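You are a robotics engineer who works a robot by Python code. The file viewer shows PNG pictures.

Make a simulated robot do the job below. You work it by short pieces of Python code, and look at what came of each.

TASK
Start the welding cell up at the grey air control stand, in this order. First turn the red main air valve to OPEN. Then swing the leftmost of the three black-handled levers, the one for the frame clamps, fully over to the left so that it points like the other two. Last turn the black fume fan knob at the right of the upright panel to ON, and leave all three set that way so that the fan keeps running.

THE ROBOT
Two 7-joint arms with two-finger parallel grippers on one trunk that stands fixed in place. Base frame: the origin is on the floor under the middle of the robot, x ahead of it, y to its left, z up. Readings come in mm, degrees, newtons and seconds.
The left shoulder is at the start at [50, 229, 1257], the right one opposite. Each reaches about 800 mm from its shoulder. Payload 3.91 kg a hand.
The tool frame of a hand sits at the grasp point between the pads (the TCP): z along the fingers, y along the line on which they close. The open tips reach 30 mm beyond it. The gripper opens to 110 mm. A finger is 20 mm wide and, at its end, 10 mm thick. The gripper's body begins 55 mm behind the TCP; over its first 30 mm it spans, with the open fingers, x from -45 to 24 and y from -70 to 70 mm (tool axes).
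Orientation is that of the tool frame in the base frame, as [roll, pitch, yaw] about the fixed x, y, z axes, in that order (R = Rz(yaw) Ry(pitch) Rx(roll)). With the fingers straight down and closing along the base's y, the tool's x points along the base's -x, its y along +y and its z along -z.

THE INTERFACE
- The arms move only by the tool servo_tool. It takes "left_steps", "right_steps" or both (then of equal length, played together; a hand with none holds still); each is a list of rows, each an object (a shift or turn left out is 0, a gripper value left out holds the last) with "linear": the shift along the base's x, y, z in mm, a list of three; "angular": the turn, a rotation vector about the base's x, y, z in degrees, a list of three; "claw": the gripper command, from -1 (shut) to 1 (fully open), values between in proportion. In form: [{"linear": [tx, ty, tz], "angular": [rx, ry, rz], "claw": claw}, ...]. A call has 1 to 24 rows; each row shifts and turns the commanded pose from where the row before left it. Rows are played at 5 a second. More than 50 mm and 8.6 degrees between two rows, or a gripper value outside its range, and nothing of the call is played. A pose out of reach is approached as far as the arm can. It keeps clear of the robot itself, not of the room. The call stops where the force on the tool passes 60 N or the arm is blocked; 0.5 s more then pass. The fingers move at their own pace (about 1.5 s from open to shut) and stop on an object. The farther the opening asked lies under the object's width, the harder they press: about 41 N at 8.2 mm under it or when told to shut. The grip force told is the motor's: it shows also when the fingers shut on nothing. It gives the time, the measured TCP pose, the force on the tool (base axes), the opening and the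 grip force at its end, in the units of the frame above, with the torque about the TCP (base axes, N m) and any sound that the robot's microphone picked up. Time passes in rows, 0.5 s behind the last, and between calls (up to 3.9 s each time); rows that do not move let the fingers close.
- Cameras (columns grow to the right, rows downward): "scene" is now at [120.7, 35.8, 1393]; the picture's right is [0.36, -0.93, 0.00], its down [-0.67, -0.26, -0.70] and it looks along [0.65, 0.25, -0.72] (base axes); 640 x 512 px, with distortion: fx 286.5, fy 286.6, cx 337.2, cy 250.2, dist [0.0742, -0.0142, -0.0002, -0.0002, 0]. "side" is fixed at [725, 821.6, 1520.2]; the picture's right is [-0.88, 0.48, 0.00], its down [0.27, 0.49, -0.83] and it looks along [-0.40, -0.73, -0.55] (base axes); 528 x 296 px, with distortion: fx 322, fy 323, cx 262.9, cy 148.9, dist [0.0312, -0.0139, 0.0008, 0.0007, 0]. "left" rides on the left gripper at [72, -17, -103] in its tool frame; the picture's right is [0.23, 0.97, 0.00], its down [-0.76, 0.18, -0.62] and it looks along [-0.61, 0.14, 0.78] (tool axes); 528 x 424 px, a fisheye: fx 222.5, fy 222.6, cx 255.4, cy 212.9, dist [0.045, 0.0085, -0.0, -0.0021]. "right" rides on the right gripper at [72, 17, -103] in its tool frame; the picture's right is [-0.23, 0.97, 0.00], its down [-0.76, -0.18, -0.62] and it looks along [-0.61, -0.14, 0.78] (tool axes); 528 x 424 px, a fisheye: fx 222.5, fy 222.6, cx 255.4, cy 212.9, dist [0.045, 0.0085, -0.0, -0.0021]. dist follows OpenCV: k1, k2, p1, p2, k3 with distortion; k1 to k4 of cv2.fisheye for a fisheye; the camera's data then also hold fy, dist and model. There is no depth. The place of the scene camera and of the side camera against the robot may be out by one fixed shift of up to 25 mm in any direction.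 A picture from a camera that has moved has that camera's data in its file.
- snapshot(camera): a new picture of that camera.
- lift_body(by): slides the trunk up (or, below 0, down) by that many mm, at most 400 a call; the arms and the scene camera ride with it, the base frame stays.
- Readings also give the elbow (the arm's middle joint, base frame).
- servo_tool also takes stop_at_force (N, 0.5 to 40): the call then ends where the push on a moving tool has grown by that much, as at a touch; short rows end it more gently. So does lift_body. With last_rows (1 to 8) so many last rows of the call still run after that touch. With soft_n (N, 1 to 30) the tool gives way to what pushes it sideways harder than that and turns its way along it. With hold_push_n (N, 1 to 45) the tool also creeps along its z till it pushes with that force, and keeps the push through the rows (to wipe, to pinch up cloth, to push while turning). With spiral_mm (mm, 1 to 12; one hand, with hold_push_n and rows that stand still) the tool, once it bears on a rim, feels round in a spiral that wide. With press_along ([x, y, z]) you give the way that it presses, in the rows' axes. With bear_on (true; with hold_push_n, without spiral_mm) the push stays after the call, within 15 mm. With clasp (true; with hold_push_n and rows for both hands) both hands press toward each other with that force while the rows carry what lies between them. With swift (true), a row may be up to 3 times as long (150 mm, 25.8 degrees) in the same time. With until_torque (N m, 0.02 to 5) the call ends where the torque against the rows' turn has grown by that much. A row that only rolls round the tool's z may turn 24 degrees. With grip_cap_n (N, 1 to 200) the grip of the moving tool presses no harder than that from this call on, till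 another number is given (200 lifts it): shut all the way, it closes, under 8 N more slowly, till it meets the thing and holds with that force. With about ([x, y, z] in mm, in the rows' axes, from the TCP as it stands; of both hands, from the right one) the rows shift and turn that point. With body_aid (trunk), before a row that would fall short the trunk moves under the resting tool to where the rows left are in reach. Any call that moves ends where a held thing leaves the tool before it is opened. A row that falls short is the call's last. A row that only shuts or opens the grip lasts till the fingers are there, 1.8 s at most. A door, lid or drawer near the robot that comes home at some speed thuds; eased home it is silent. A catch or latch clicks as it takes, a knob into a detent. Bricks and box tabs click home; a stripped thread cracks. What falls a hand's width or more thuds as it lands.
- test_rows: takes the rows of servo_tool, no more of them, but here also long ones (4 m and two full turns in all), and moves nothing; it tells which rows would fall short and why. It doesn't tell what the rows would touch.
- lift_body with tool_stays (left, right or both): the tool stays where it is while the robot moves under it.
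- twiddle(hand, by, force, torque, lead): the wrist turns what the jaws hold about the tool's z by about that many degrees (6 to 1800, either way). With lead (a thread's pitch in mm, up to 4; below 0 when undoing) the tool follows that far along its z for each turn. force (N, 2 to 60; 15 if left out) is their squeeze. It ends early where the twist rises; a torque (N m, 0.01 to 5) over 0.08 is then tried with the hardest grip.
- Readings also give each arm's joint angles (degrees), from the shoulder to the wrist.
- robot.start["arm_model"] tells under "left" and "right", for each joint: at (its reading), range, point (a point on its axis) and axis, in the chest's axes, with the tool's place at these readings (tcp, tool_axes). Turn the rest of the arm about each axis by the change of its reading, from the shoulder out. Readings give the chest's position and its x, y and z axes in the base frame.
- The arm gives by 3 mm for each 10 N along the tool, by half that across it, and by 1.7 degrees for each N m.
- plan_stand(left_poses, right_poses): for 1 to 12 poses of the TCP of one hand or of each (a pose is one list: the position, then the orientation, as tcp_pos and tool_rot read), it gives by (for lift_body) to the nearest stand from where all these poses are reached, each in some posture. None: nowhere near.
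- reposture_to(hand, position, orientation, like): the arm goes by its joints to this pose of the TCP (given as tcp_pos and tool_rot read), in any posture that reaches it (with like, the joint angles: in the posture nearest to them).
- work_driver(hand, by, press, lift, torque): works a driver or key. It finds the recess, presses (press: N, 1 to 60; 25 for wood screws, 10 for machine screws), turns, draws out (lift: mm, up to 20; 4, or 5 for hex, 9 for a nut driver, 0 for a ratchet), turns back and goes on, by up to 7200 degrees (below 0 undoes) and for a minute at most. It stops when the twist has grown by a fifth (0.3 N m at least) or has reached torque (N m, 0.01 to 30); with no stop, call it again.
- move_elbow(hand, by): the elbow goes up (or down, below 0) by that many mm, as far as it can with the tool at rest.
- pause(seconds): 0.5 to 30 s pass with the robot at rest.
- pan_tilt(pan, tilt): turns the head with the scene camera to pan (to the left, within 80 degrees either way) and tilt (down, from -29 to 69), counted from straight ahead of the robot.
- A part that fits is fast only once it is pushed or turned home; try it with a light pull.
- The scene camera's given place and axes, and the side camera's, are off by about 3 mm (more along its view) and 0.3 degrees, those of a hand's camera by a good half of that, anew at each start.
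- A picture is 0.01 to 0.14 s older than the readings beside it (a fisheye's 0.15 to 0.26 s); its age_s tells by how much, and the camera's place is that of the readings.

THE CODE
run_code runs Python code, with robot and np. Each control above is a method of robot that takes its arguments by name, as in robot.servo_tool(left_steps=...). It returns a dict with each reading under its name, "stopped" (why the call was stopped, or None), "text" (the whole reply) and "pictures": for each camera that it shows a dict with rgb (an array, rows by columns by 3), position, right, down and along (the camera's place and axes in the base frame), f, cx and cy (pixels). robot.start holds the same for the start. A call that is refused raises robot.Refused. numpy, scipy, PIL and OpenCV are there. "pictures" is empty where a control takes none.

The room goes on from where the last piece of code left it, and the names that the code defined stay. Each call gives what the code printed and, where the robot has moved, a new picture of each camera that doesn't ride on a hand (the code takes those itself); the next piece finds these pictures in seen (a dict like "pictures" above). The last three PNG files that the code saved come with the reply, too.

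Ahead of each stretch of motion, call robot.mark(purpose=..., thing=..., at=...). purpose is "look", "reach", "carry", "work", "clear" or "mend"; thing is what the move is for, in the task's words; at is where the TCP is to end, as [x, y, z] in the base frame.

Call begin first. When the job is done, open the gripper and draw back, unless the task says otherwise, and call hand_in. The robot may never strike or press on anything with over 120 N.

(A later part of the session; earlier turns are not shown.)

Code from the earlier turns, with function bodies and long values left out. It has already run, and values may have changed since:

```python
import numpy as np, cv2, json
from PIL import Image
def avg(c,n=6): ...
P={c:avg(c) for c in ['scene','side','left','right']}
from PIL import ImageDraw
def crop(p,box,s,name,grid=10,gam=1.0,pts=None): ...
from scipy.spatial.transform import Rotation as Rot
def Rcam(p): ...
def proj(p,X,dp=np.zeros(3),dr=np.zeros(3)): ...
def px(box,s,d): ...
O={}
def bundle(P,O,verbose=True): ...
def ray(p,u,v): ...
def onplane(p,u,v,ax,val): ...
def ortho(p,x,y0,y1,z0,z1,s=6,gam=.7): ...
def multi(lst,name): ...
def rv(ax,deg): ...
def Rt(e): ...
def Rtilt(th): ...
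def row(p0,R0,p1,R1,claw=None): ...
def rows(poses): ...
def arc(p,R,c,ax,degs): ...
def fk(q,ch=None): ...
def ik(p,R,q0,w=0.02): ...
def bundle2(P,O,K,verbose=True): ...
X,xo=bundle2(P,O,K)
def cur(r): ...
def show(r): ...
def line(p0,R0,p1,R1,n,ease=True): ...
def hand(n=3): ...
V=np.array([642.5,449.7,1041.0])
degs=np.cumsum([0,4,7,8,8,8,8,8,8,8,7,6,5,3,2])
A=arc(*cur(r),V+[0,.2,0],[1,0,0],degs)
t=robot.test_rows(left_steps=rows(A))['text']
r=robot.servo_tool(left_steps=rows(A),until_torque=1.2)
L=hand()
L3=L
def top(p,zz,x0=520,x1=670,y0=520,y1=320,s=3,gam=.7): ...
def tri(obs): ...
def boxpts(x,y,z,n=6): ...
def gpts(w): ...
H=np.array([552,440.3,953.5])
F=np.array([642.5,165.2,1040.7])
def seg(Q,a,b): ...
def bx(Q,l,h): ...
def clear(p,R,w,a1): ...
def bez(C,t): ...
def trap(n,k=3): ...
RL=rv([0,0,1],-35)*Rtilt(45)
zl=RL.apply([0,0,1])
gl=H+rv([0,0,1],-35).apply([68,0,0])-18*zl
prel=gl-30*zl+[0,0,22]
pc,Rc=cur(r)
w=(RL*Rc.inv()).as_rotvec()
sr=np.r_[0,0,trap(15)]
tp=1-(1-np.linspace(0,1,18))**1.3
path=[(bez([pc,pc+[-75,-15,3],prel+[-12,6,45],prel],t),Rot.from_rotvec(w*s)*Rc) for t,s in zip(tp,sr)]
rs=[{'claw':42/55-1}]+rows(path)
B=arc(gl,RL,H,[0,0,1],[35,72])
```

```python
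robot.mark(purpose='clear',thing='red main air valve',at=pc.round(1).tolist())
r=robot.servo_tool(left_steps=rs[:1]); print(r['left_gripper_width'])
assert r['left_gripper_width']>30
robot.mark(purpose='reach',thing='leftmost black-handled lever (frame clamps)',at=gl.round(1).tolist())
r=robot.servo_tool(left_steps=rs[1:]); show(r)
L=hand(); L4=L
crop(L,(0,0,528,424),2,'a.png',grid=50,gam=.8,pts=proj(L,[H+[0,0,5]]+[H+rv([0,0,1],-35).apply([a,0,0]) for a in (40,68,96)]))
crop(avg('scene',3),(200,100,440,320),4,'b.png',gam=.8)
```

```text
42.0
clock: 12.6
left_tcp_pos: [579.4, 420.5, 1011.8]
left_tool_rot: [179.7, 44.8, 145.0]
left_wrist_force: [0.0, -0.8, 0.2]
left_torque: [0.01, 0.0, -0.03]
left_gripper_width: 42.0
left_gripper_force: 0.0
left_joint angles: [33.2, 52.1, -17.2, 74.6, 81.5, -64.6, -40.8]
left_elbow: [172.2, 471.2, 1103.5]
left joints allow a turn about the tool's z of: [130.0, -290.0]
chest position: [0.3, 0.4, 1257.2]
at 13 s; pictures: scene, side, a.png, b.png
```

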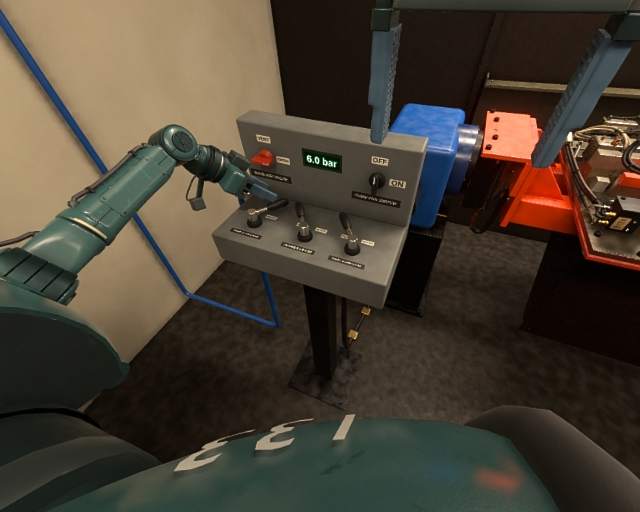

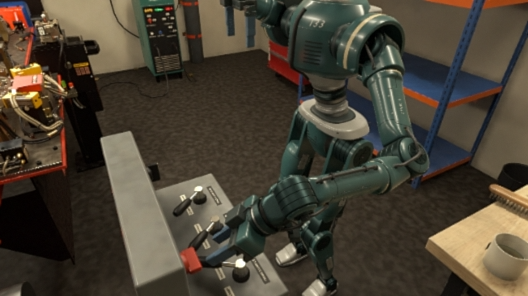

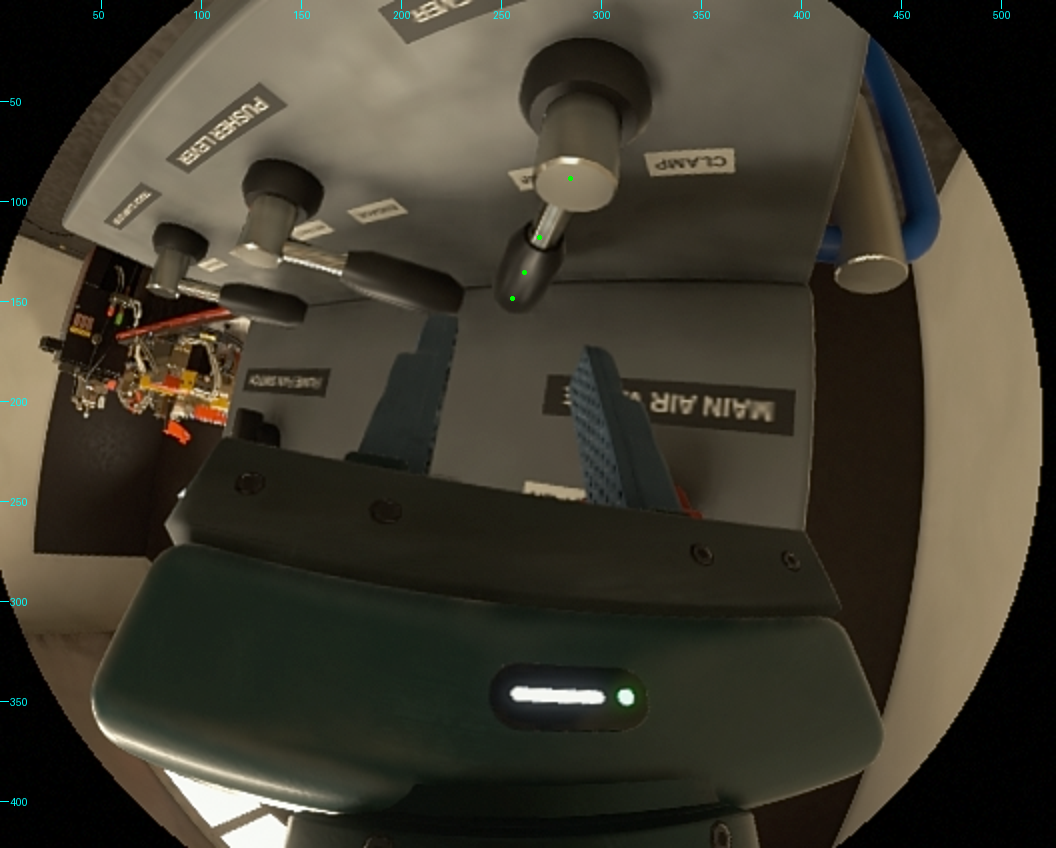

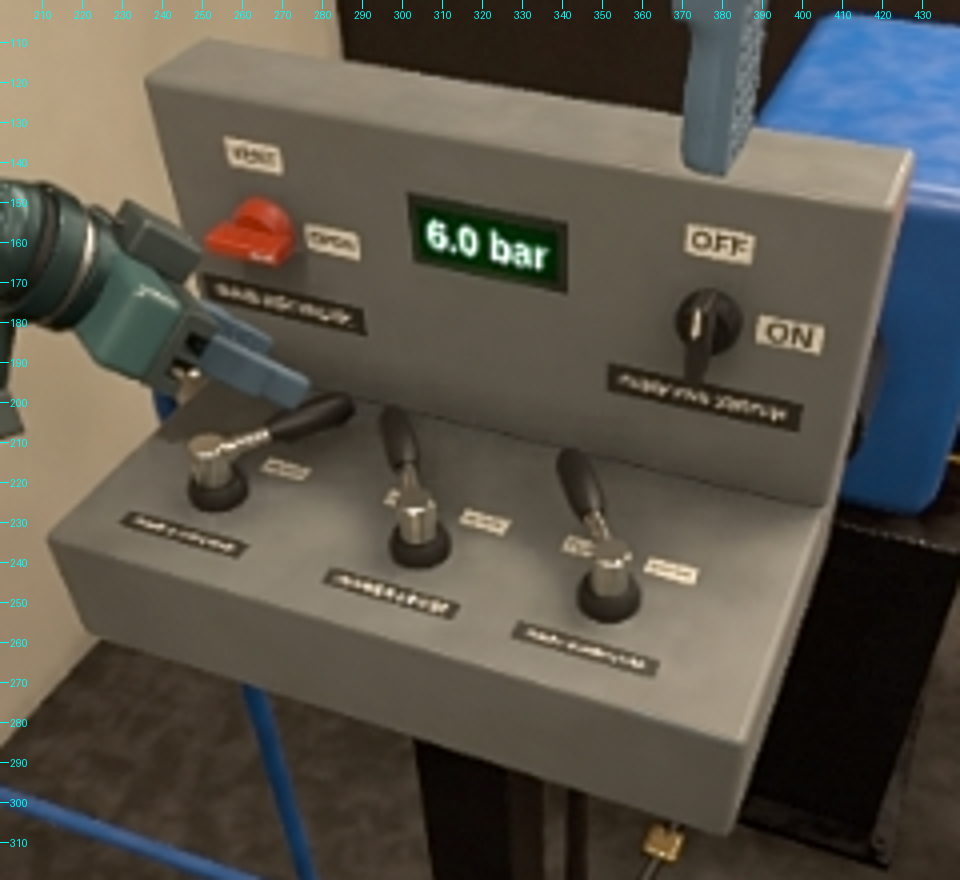

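```python
hh,e=tri([(L3,36.3,216.5),(L4,287.7,91.3)]+[(P[c],*O[c]['h1']) for c in ('scene','side','left','right')]);print(hh,e)
print(onplane(L4,287.7,91.3,2,959.5),onplane(L4,263.7,136,2,953.5))
H=np.array([552.6,441.2,953.5])
gl=H+rv([0,0,1],-35).apply([68,0,0])-18*zl
robot.mark(purpose='reach',thing='leftmost black-handled lever (frame clamps)',at=gl.round(1).tolist())
rs=rows(line(*cur(r),gl,RL,5))+[{'claw':-1}]
r=robot.servo_tool(left_steps=rs); show(r); print(gl)
L=hand(); crop(L,(100,20,420,280),3,'a.png',grid=50,gam=.8,pts=proj(L,[H+[0,0,5]]+[H+rv([0,0,1],-35).apply([a,0,0]) for a in (40,68,96)]))
```

```text
[552.6 441.7 958.7] [[1.6, 1.1], [0.0, -1.7], [-0.1, -0.2], [0.4, 1.6], [1.0, 0.5], [0.8, 0.3]]
[552.99560026 441.70065732 959.5       ] [608.30486695 402.93171716 953.5       ]
clock: 14.7
left_tcp_pos: [596.8, 408.7, 966.7]
left_tool_rot: [-179.7, 45.3, 145.3]
left_wrist_force: [-1.2, -1.9, 0.1]
left_torque: [-0.02, 0.06, 0.04]
left_gripper_width: 22.5
left_gripper_force: 40.7
left_joint angles: [34.4, 46.3, -19.1, 66.9, 79.9, -61.0, -46.1]
left_elbow: [191.4, 445.9, 1087.4]
left joints allow a turn about the tool's z of: [120.0, -220.0]
chest position: [0.3, 0.3, 1257.2]
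[597.87623564 409.49723851 966.22792206]
at 15 s; pictures: scene, side, a.png
```

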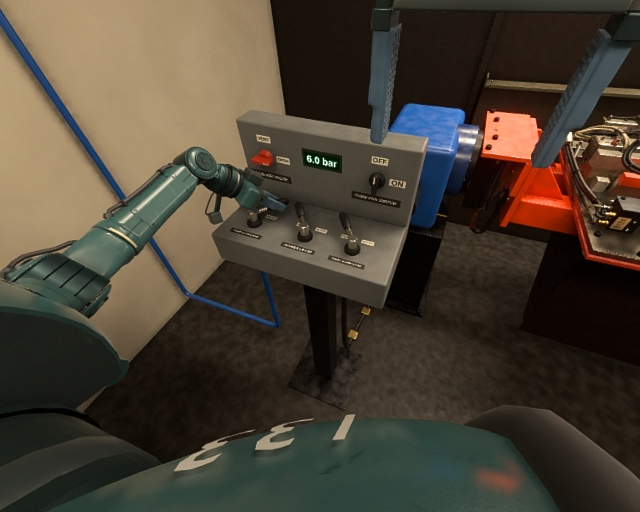

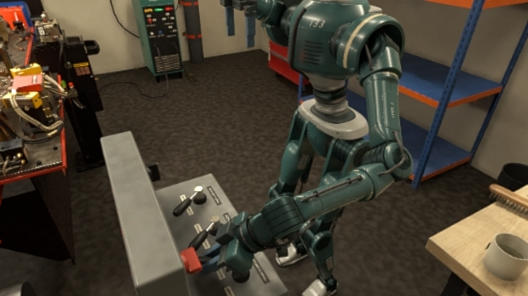

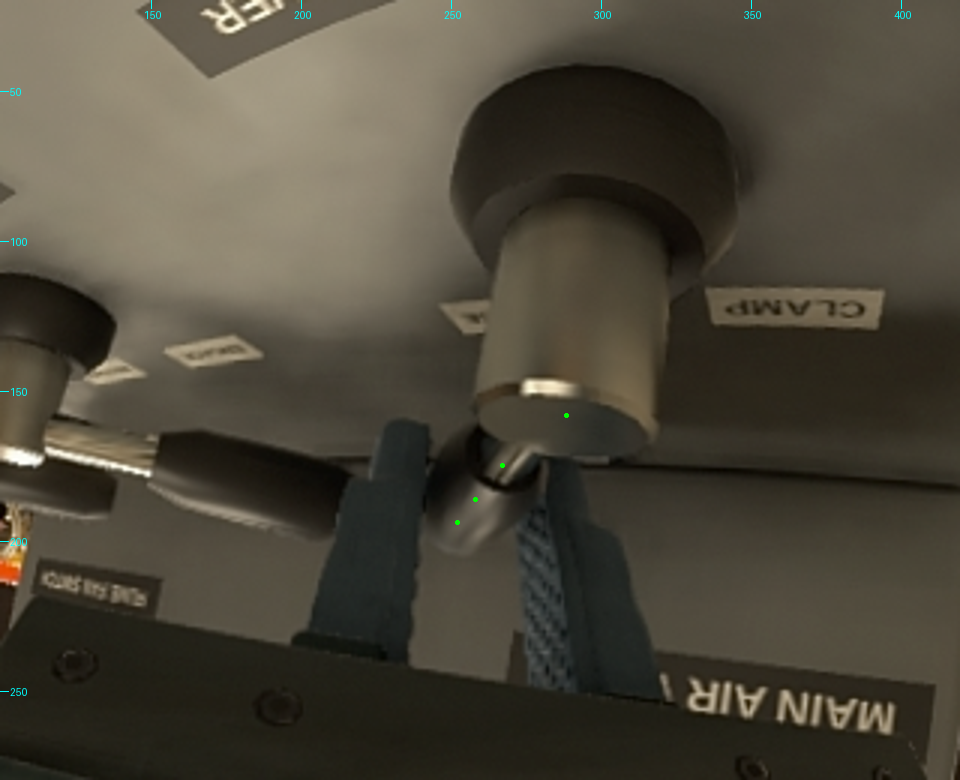

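```python
hh,e=tri([(L3,36.3,216.5),(L4,287.7,91.3),(L,288,159.5)]+[(P[c],*O[c]['h1']) for c in ('scene','side','left','right')]);print(hh,e)
H=np.array([551.8,441.0,953.5])
B=arc(*cur(r),H,[0,0,1],71.5*trap(16))
print([clear(p_,R_,23,35)[1] for p_,R_ in B[::4]])
t=robot.test_rows(left_steps=rows(B))['text'];print(t)
assert 'every row' in t
robot.mark(purpose='work',thing='leftmost black-handled lever (frame clamps)',at=B[-1][0].round(1).tolist())
r=robot.servo_tool(left_steps=rows(B),stop_at_force=22); show(r); print(B[-1][0])
L=hand(); crop(L,(0,0,528,424),2,'a.png',grid=50,gam=.8,pts=proj(L,[H+[0,0,6]]+[H+rv([0,0,1],35).apply([a,0,0]) for a in (40,68,96)]))
crop(avg('scene',3),(200,100,440,320),4,'b.png',gam=.8)
```

```text
[552.4 441.6 959. ] [[1.7, 1.9], [-0.5, -1.5], [1.1, -0.3], [-0.2, -0.3], [0.5, 1.4], [0.9, 0.5], [0.9, 0.3]]
[('valve', np.float64(22.8)), ('L1', np.float64(22.8)), ('L1', np.float64(22.8)), ('L1', np.float64(22.8)), ('L1', np.float64(22.8))]
every row is in reach
clock: 18.2
left_tcp_pos: [596.6, 471.2, 966.0]
left_tool_rot: [-179.6, 45.3, -144.9]
left_wrist_force: [-3.3, -5.5, 0.8]
left_torque: [0.01, -0.05, -0.6]
left_gripper_width: 22.4
left_gripper_force: 41.4
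left_joint angles: [30.4, 39.0, -17.6, 80.1, 12.4, -67.6, 45.4]
left_elbow: [189.8, 420.6, 1053.7]
left joints allow a turn about the tool's z of: [250.0, -280.0]
chest position: [-0.1, -0.9, 1257.5]
heard: click
[596.7095636  473.42562408 966.7       ]
at 18 s; pictures: scene, side, a.png, b.png
```

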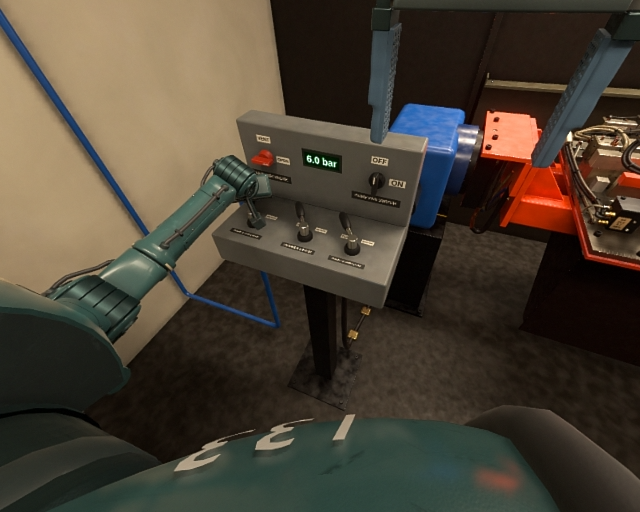

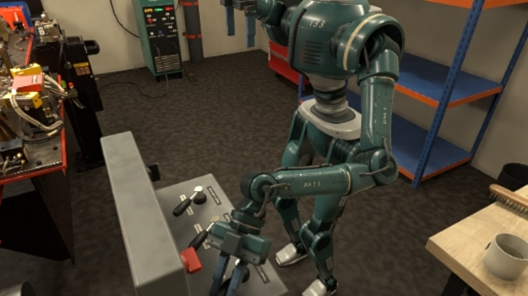

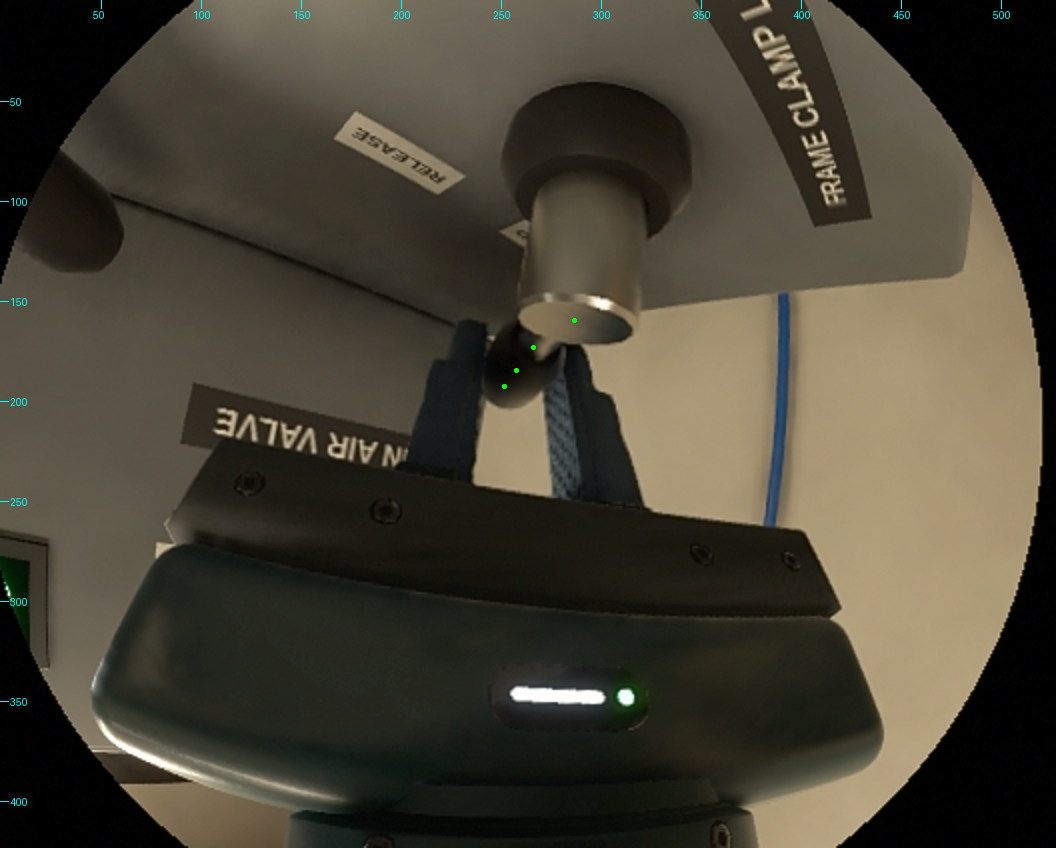

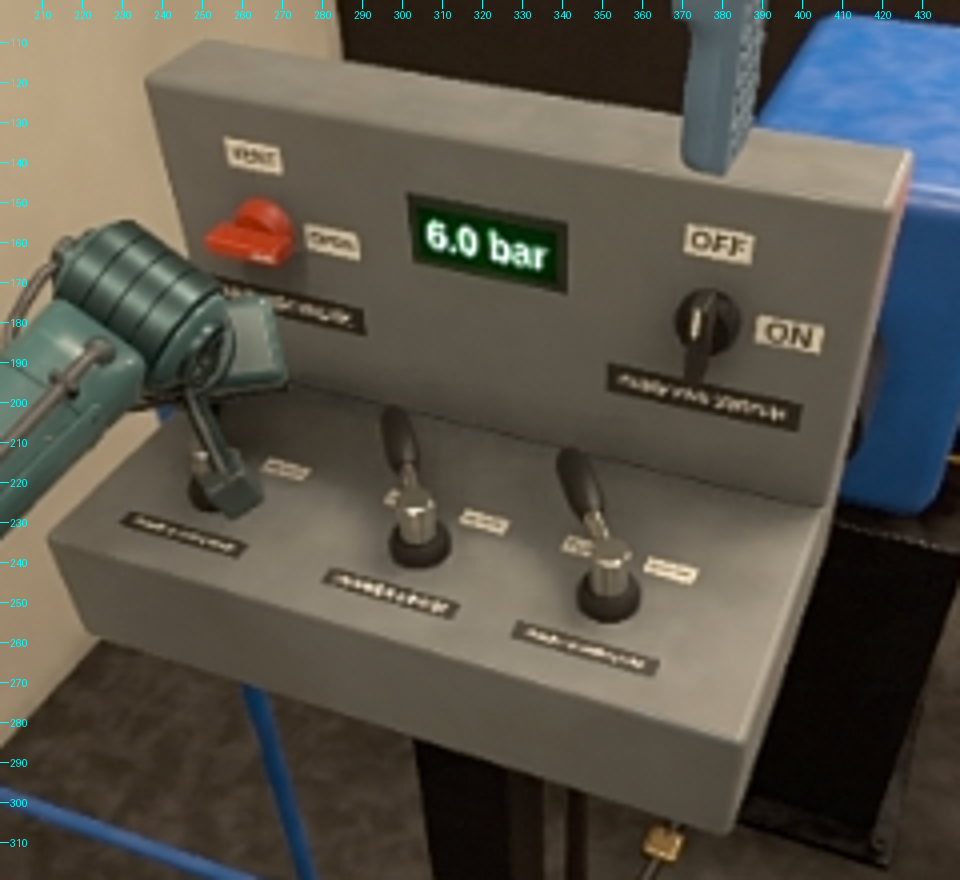

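```python
pc,Rc=cur(r)
R1=Rtilt(20); z=R1.apply([0,0,1]); gf=F-24*z; pref=gf-42*z
w=(R1*Rc.inv()).as_rotvec()
tp=trap(15,3); sr=np.r_[0,0,trap(13)]
path=[(bez([pc,pc+[-45,-25,105],pref+[-55,15,22],pref],t),Rot.from_rotvec(w*s)*Rc) for t,s in zip(tp,sr)]
for p_,R_ in path: print(p_.round(),clear(p_,R_,42,35))
rs=rows(path); print(max(np.linalg.norm(a['linear']) for a in rs))
C=arc(gf,R1,F,[1,0,0],[30,60,92])
print(robot.test_rows(left_steps=rows(path+[(gf,R1)]+C))['text'])
```

```text
[597. 471. 966.] [('L1', np.float64(10.9)), ('L1', np.float64(22.2))]
[593. 469. 974.] [('L1', np.float64(10.8)), ('L1', np.float64(30.3))]
[587. 461. 989.] [('L1', np.float64(9.5)), ('valve', np.float64(42.2))]
[ 577.  444. 1008.] [('L1', np.float64(17.7)), ('valve', np.float64(61.3))]
[ 569.  421. 1025.] [('L1', np.float64(32.8)), ('L2', np.float64(82.2))]
[ 562.  394. 1039.] [('L1', np.float64(47.0)), ('L2', np.float64(92.3))]
[ 557.  363. 1050.] [('L2', np.float64(62.2)), ('L2', np.float64(103.7))]
[ 552.  331. 1059.] [('L2', np.float64(69.8)), ('desk', np.float64(110.8))]
[ 550.  298. 1065.] [('L2', np.float64(76.6)), ('desk', np.float64(113.9))]
[ 549.  266. 1069.] [('L2', np.float64(78.7)), ('desk', np.float64(114.3))]
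[ 551.  236. 1072.] [('fan', np.float64(63.3)), ('desk', np.float64(111.8))]
[ 555.  210. 1072.] [('fan', np.float64(47.4)), ('desk', np.float64(106.6))]
[ 561.  188. 1071.] [('fan', np.float64(40.8)), ('desk', np.float64(98.6))]
[ 569.  173. 1068.] [('fan', np.float64(34.6)), ('desk', np.float64(88.2))]
[ 576.  167. 1065.] [('fan', np.float64(30.4)), ('desk', np.float64(80.2))]
[ 580.  165. 1063.] [('fan', np.float64(28.1)), ('desk', np.float64(75.9))]
33.8657614708425
every row is in reach
at 18 s; pictures: scene, side
```

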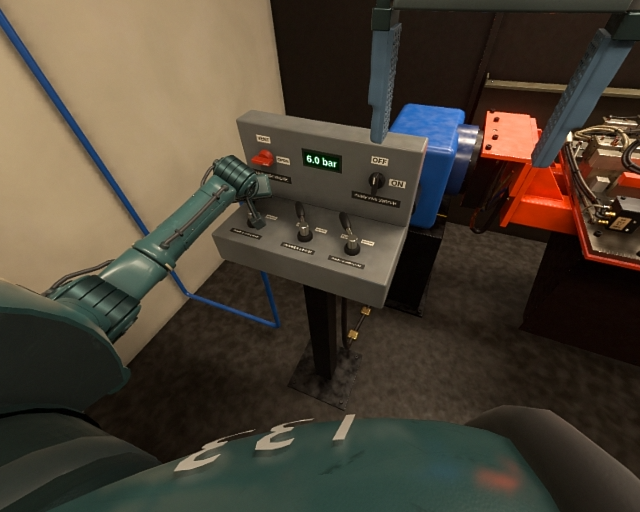

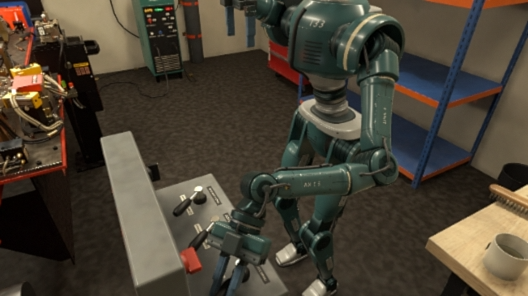

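```python
path=[(bez([pc,pc+[-48,-8,120],pref+[-50,15,20],pref],t),Rot.from_rotvec(w*s)*Rc) for t,s in zip(tp,sr)]
print([clear(p_,R_,44,35) for p_,R_ in path[:5]])
robot.mark(purpose='clear',thing='leftmost black-handled lever (frame clamps)',at=pc.round(1).tolist())
r=robot.servo_tool(left_steps=[{'claw':44/55-1}]); print(r['left_gripper_width'],r['left_tcp_pos'],r['left_tool_rot'])
assert r['left_gripper_width']>38
pc,Rc=cur(r); w=(R1*Rc.inv()).as_rotvec()
path=[(bez([pc,pc+[-48,-12,120],pref+[-50,15,20],pref],t),Rot.from_rotvec(w*s)*Rc) for t,s in zip(tp,sr)]
robot.mark(purpose='reach',thing='black fume fan knob',at=gf.round(1).tolist())
r=robot.servo_tool(left_steps=rows(path)); show(r)
L=hand(); L6=L
crop(L,(140,60,380,260),5,'a.png',grid=10,gam=.6,pts=proj(L,[[636,F[1],F[2]],[636,F[1],F[2]+23],[636,F[1],F[2]-23],X['OFF'],X['f_bl'],X['f_tl']]))
crop(avg('side',3),(90,120,310,296),4,'b.png',gam=.8)
```

```text
[[('L1', np.float64(11.9)), ('L1', np.float64(22.2))], [('L1', np.float64(11.0)), ('L1', np.float64(31.2))], [('L1', np.float64(13.5)), ('valve', np.float64(40.8))], [('L1', np.float64(24.5)), ('valve', np.float64(62.3))], [('valve', np.float64(31.5)), ('valve', np.float64(86.6))]]
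44.4 [598.0, 471.5, 965.2] [-179.6, 45.3, -144.9]
clock: 22.8
left_tcp_pos: [580.7, 167.3, 1064.9]
left_tool_rot: [-179.0, 69.5, -177.5]
left_wrist_force: [0.3, -0.1, 1.3]
left_torque: [0.0, -0.01, 0.0]
left_gripper_width: 44.4
left_gripper_force: 0.0
left_joint angles: [30.0, 27.0, -37.7, 110.6, -8.1, -65.6, 49.1]
left_elbow: [203.9, 361.8, 1020.8]
left joints allow a turn about the tool's z of: [310.0, -90.0]
chest position: [0.4, -0.2, 1256.2]
at 23 s; pictures: scene, side, a.png, b.png
```

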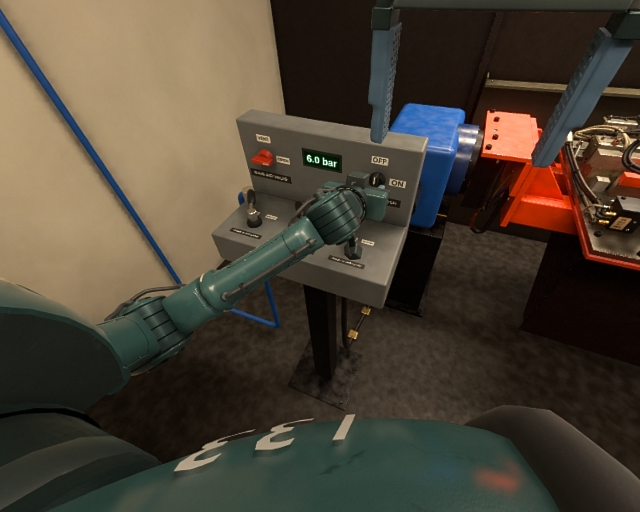

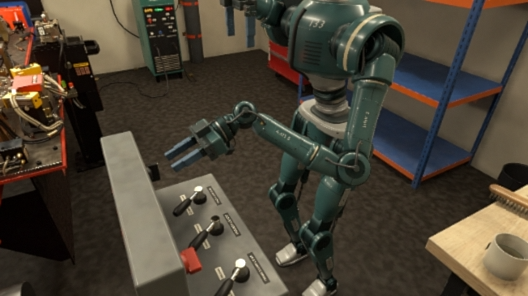

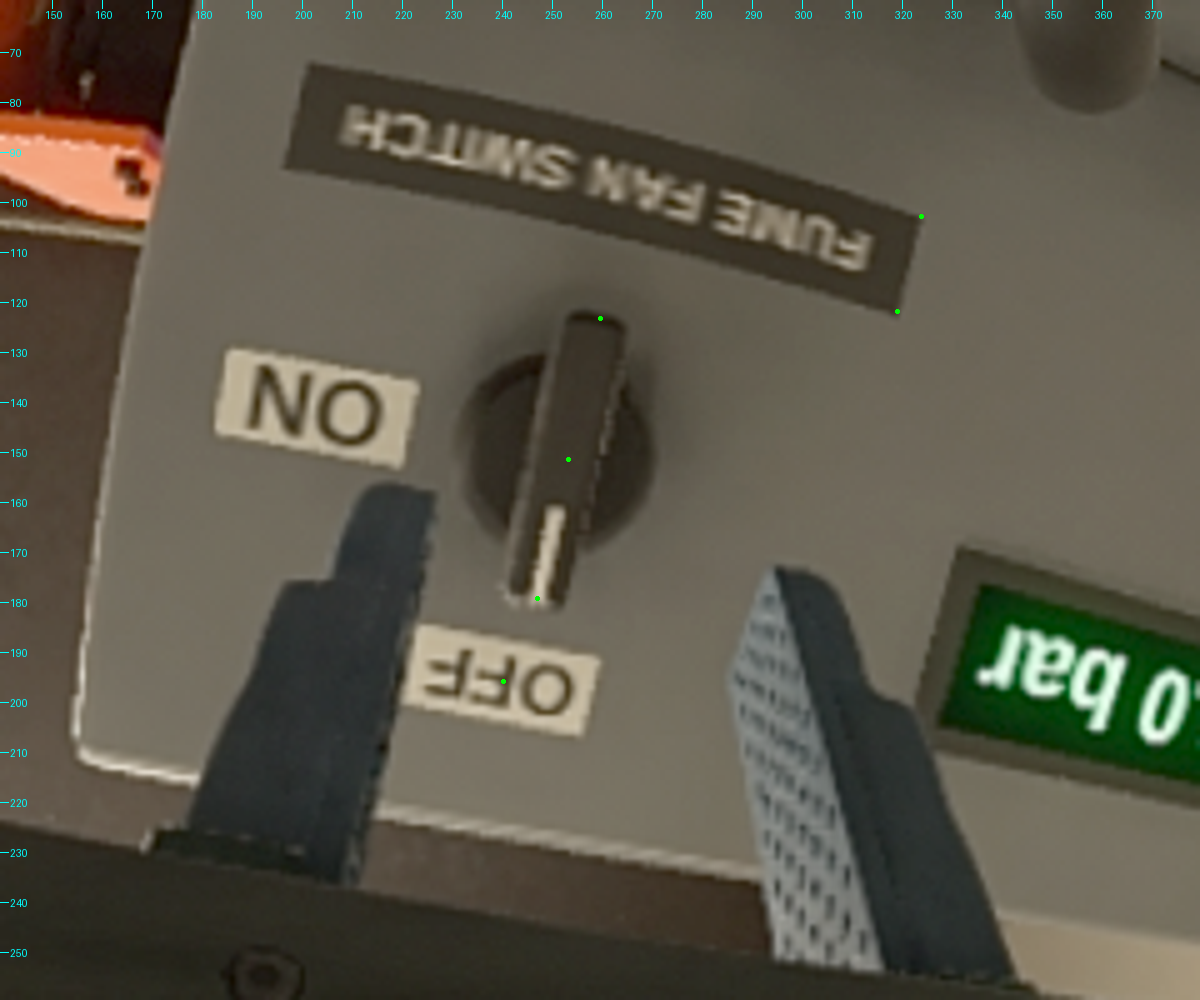

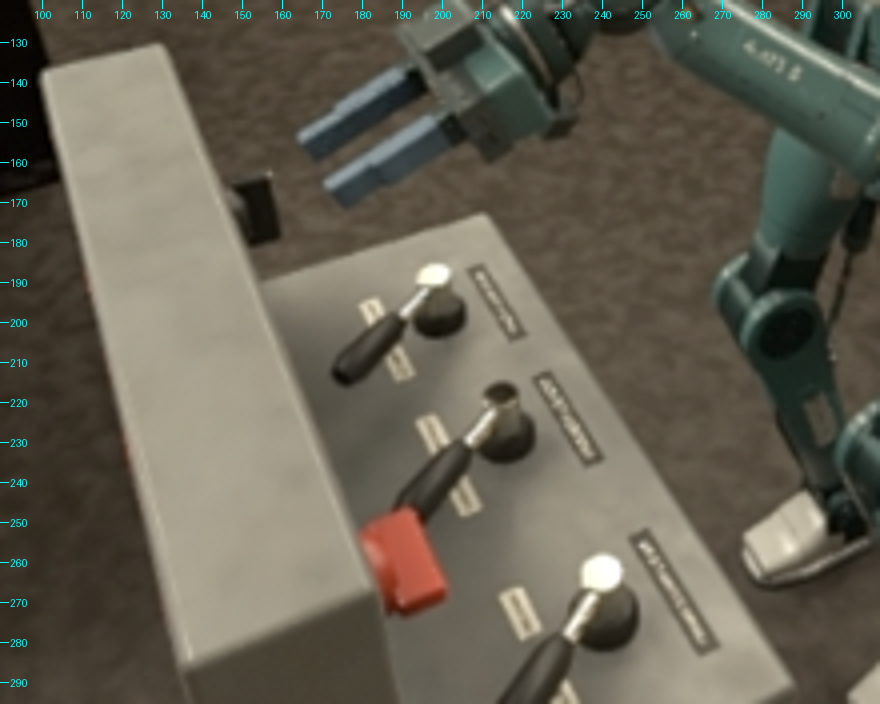

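```python
F=np.array([642.5,165.0,1040.7]); gf=F-24*z
robot.mark(purpose='reach',thing='black fume fan knob',at=gf.round(1).tolist())
rs=rows(line(*cur(r),gf,R1,5))
for a in rs:a['claw']=-0.45
rs.append({'claw':-1})
r=robot.servo_tool(left_steps=rs); show(r); print(gf)
L=hand(); crop(L,(100,20,420,280),3,'a.png',grid=50,gam=.7)
```

```text
clock: 24.9
left_tcp_pos: [619.4, 165.1, 1049.0]
left_tool_rot: [-179.9, 70.3, -180.0]
left_wrist_force: [0.6, -1.8, -0.2]
left_torque: [0.05, -0.03, -0.04]
left_gripper_width: 10.6
left_gripper_force: 40.8
left_joint angles: [33.0, 24.7, -38.2, 100.3, -7.6, -57.2, 48.2]
left_elbow: [220.6, 347.7, 1024.0]
left joints allow a turn about the tool's z of: [310.0, -100.0]
chest position: [0.4, -0.3, 1256.2]
[ 619.9473771   165.         1048.90848344]
at 25 s; pictures: scene, side, a.png
```

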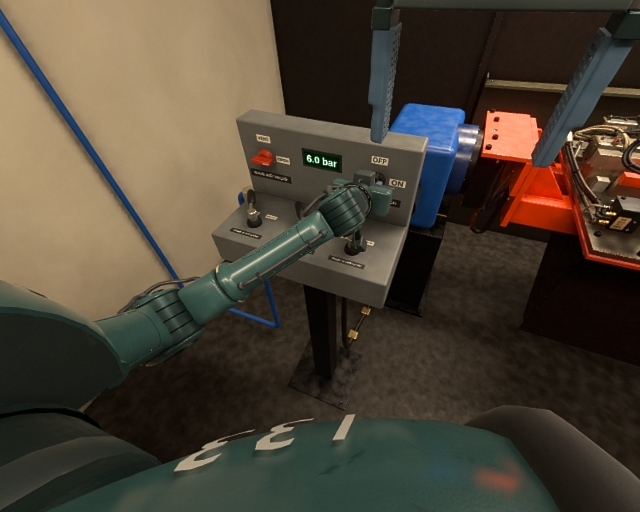

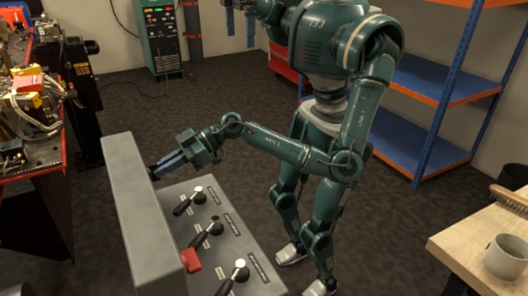

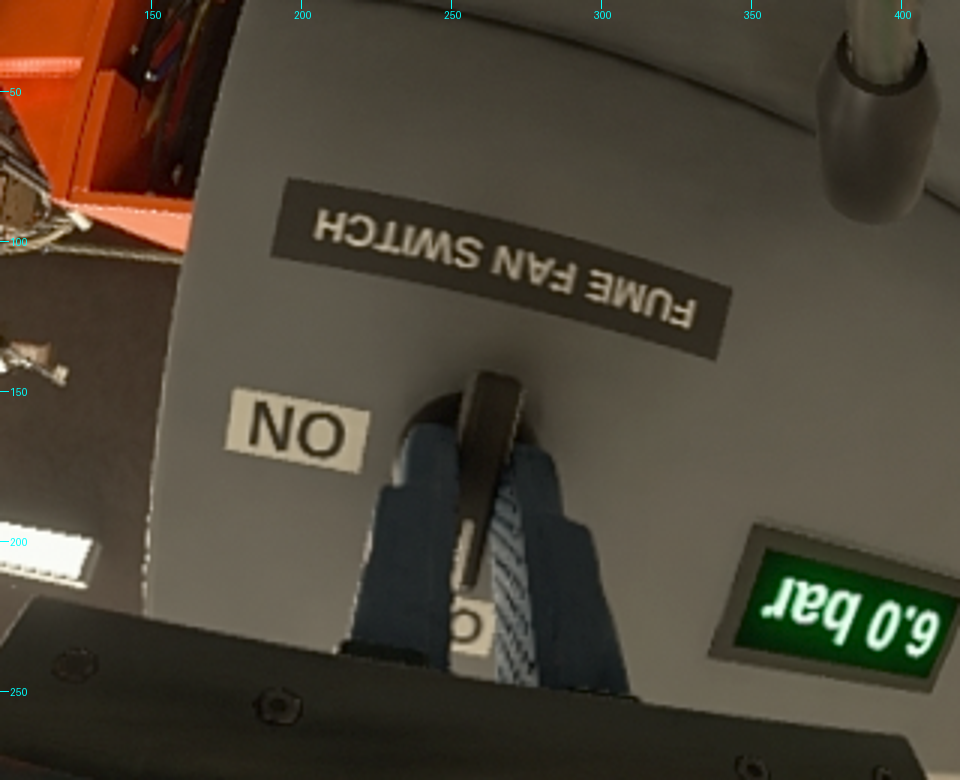

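```python
C=arc(*cur(r),np.array([642.5,164.7,1041.3]),[1,0,0],degs)
print([clear(p_,R_,11,35)[1] for p_,R_ in C[::2]])
t=robot.test_rows(left_steps=rows(C))['text'];print(t)
assert 'every row' in t
robot.mark(purpose='work',thing='black fume fan knob',at=C[-1][0].round(1).tolist())
r=robot.servo_tool(left_steps=rows(C),until_torque=1.2); show(r)
L=hand(); crop(L,(0,0,528,424),2,'a.png',grid=50,gam=.7)
```

```text
[('L3', np.float64(45.4)), ('L3', np.float64(45.6)), ('L3', np.float64(44.1)), ('L3', np.float64(40.9)), ('L3', np.float64(41.3)), ('L3', np.float64(33.4)), ('L3', np.float64(22.1)), ('L3', np.float64(17.8))]
every row is in reach
clock: 28.0
left_tcp_pos: [619.3, 155.7, 1040.3]
left_tool_rot: [90.3, 0.1, 109.8]
left_wrist_force: [0.8, -4.7, 0.0]
left_torque: [-0.05, -0.01, 0.1]
left_gripper_width: 10.6
left_gripper_force: 41.2
left_joint angles: [48.2, 24.2, -71.8, 87.9, -37.7, -78.0, 3.1]
left_elbow: [270.6, 337.0, 1067.6]
left joints allow a turn about the tool's z of: [220.0, -190.0]
chest position: [1.3, 0.0, 1258.6]
heard: click
at 29 s; pictures: scene, side, a.png
```

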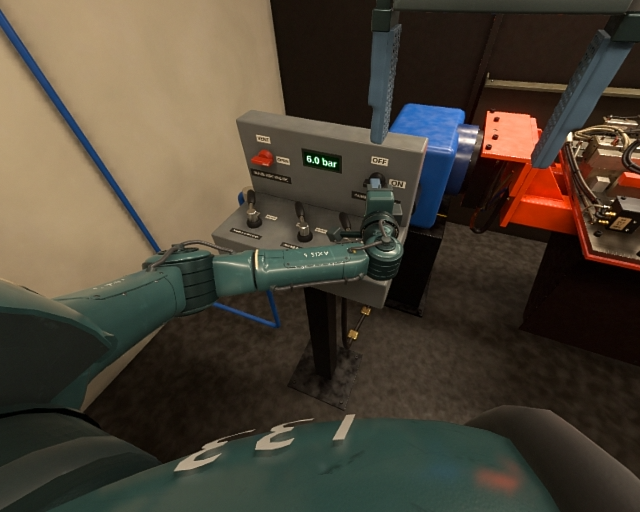

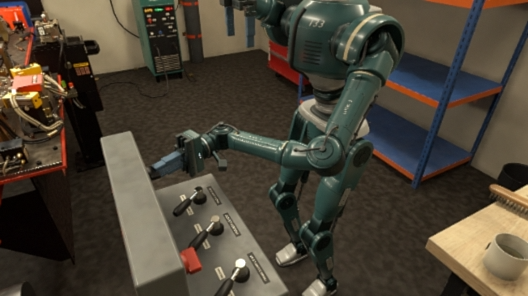

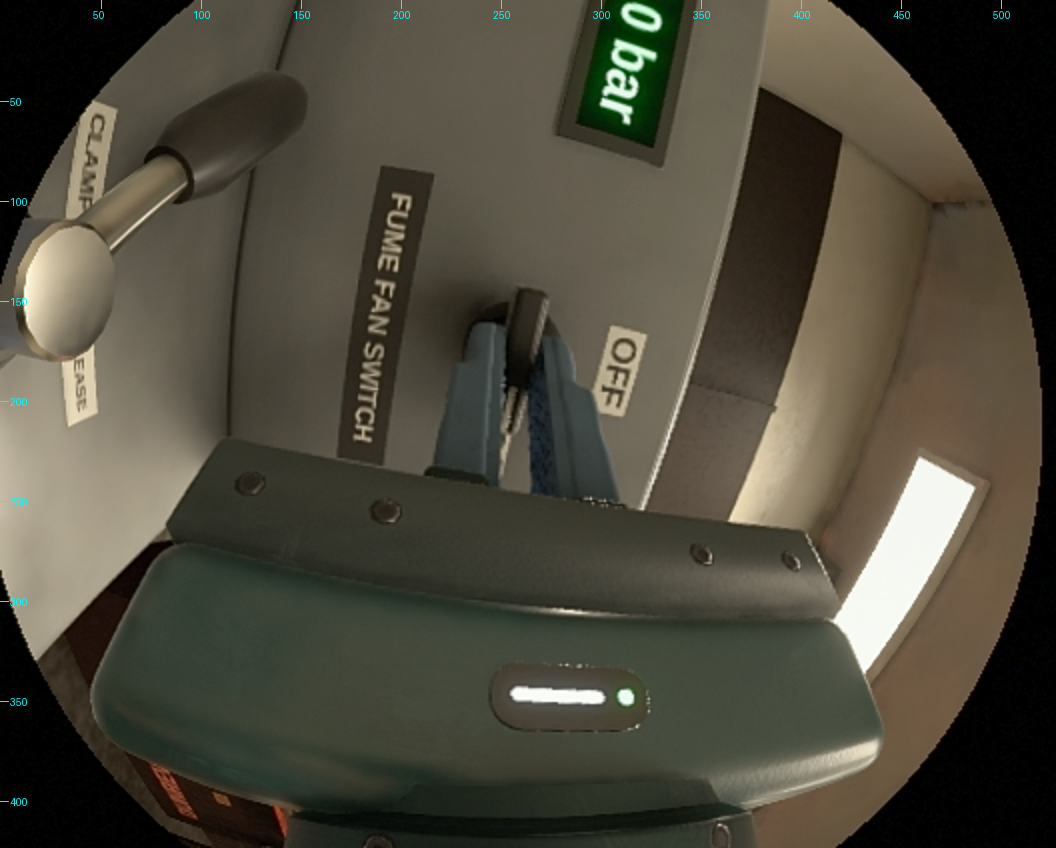

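```python
pc,Rc=cur(r); pe=np.array([465,160,1085.])
path=[(bez([pc,pc+[-70,-12,6],pe],t),Rc) for t in trap(8,3)]
rs=rows(path)
for a in rs[3:]: a['claw']=1.0
print([clear(p_,R_,44 if i<4 else 110,35) for i,(p_,R_) in enumerate(path)])
t=robot.test_rows(left_steps=rs)['text'];print(t)
if 'every row' not in t:
    path=[(bez([pc,pc+[-70,-12,6],pe],t),rv([0,0,1],-25*max(0,(t-.15)/.85))*Rc) for t in trap(8,3)]
    rs=rows(path)
    for a in rs[3:]: a['claw']=1.0
    print([clear(p_,R_,44 if i<4 else 110,35) for i,(p_,R_) in enumerate(path)])
    t=robot.test_rows(left_steps=rs)['text'];print(t)
assert 'every row' in t
robot.mark(purpose='clear',thing='black fume fan knob',at=pe.tolist())
r=robot.servo_tool(left_steps=[{'claw':-0.25}]+rs); show(r)
L=hand(); crop(L,(0,0,528,424),2,'a.png',grid=50,gam=.7)
S=avg('scene',4);crop(S,(200,100,440,320),5,'b.png',gam=.7)
D=avg('side',4);D['dp']=P['side']['dp'];D['dr']=P['side']['dr']
Image.fromarray(top(D,954,x0=500,x1=680,y0=520,y1=120)).save('c.png')
```

```text
[[('fan', np.float64(0.0)), ('L3', np.float64(17.9))], [('fan', np.float64(0.0)), ('L3', np.float64(18.5))], [('fan', np.float64(10.3)), ('L3', np.float64(25.3))], [('fan', np.float64(34.3)), ('L3', np.float64(44.0))], [('L3', np.float64(25.9)), ('L3', np.float64(67.2))], [('L3', np.float64(33.1)), ('desk', np.float64(76.3))], [('L3', np.float64(52.0)), ('desk', np.float64(91.8))], [('L3', np.float64(67.9)), ('desk', np.float64(106.4))], [('L3', np.float64(76.4)), ('desk', np.float64(114.6))]]
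every row is in reach
clock: 34.6
left_tcp_pos: [465.6, 161.8, 1083.3]
left_tool_rot: [90.4, 0.1, 109.4]
left_wrist_force: [0.0, 0.6, 0.2]
left_torque: [0.01, 0.0, -0.02]
left_gripper_width: 110.2
left_gripper_force: 0.0
left_joint angles: [39.0, 35.0, -74.3, 124.4, -43.8, -99.6, -8.4]
left_elbow: [221.1, 387.6, 1053.6]
left joints allow a turn about the tool's z of: [190.0, -210.0]
chest position: [-0.5, 1.5, 1257.9]
at 39 s; pictures: scene, side, a.png, b.png, c.png
```

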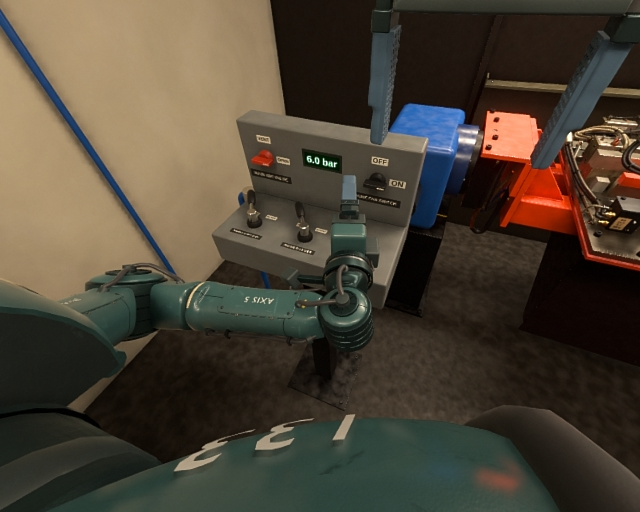

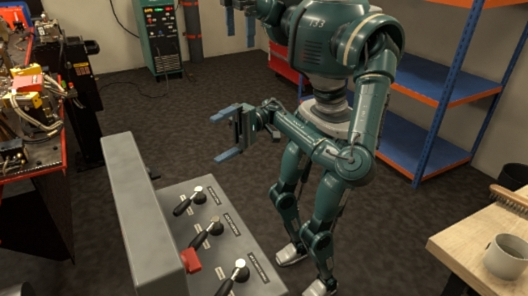

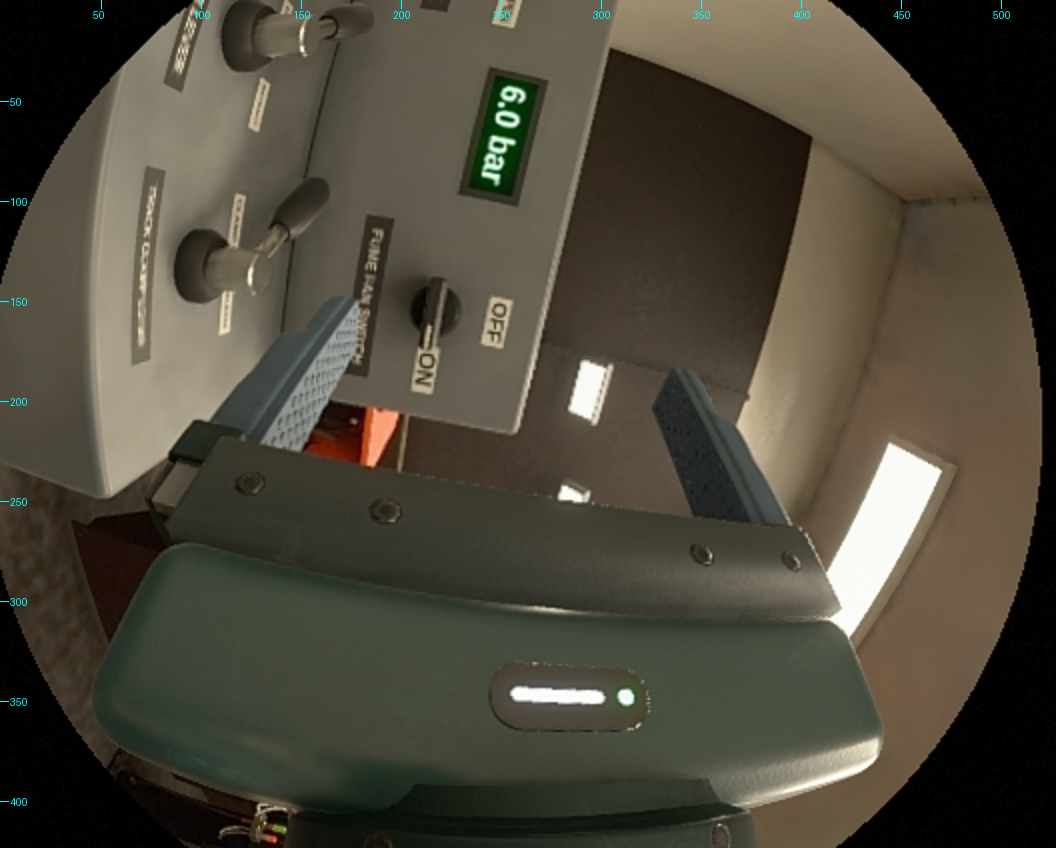

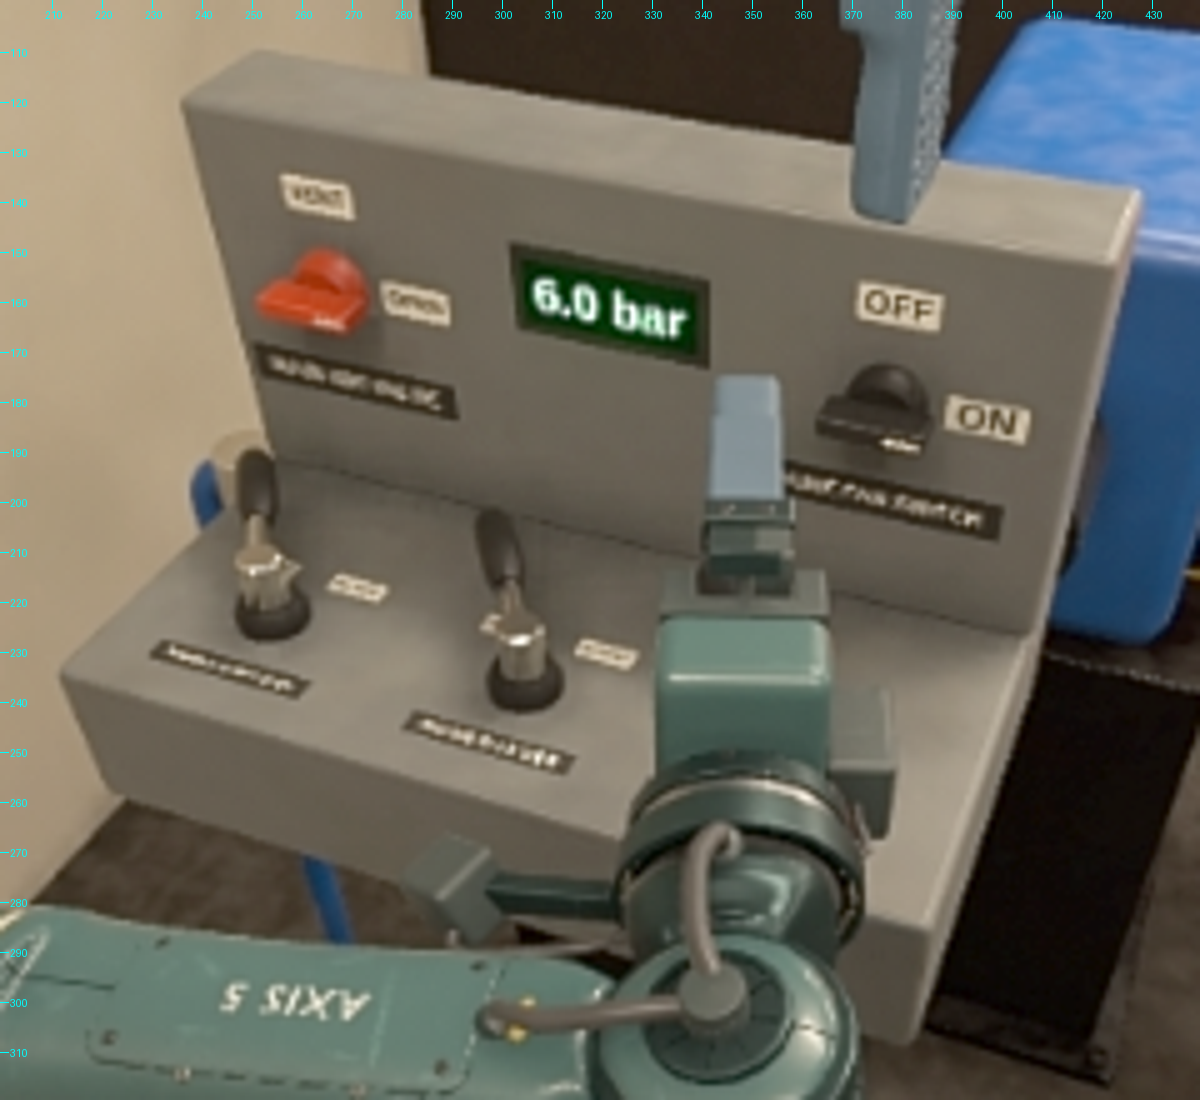

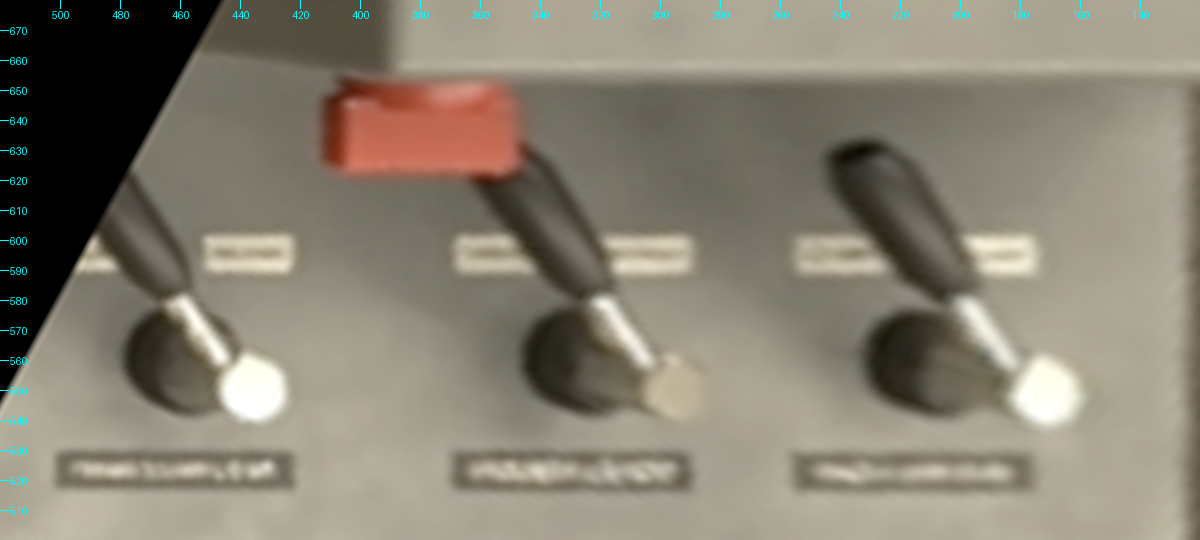

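Request:
hand_in()

```text
Handed in.
```

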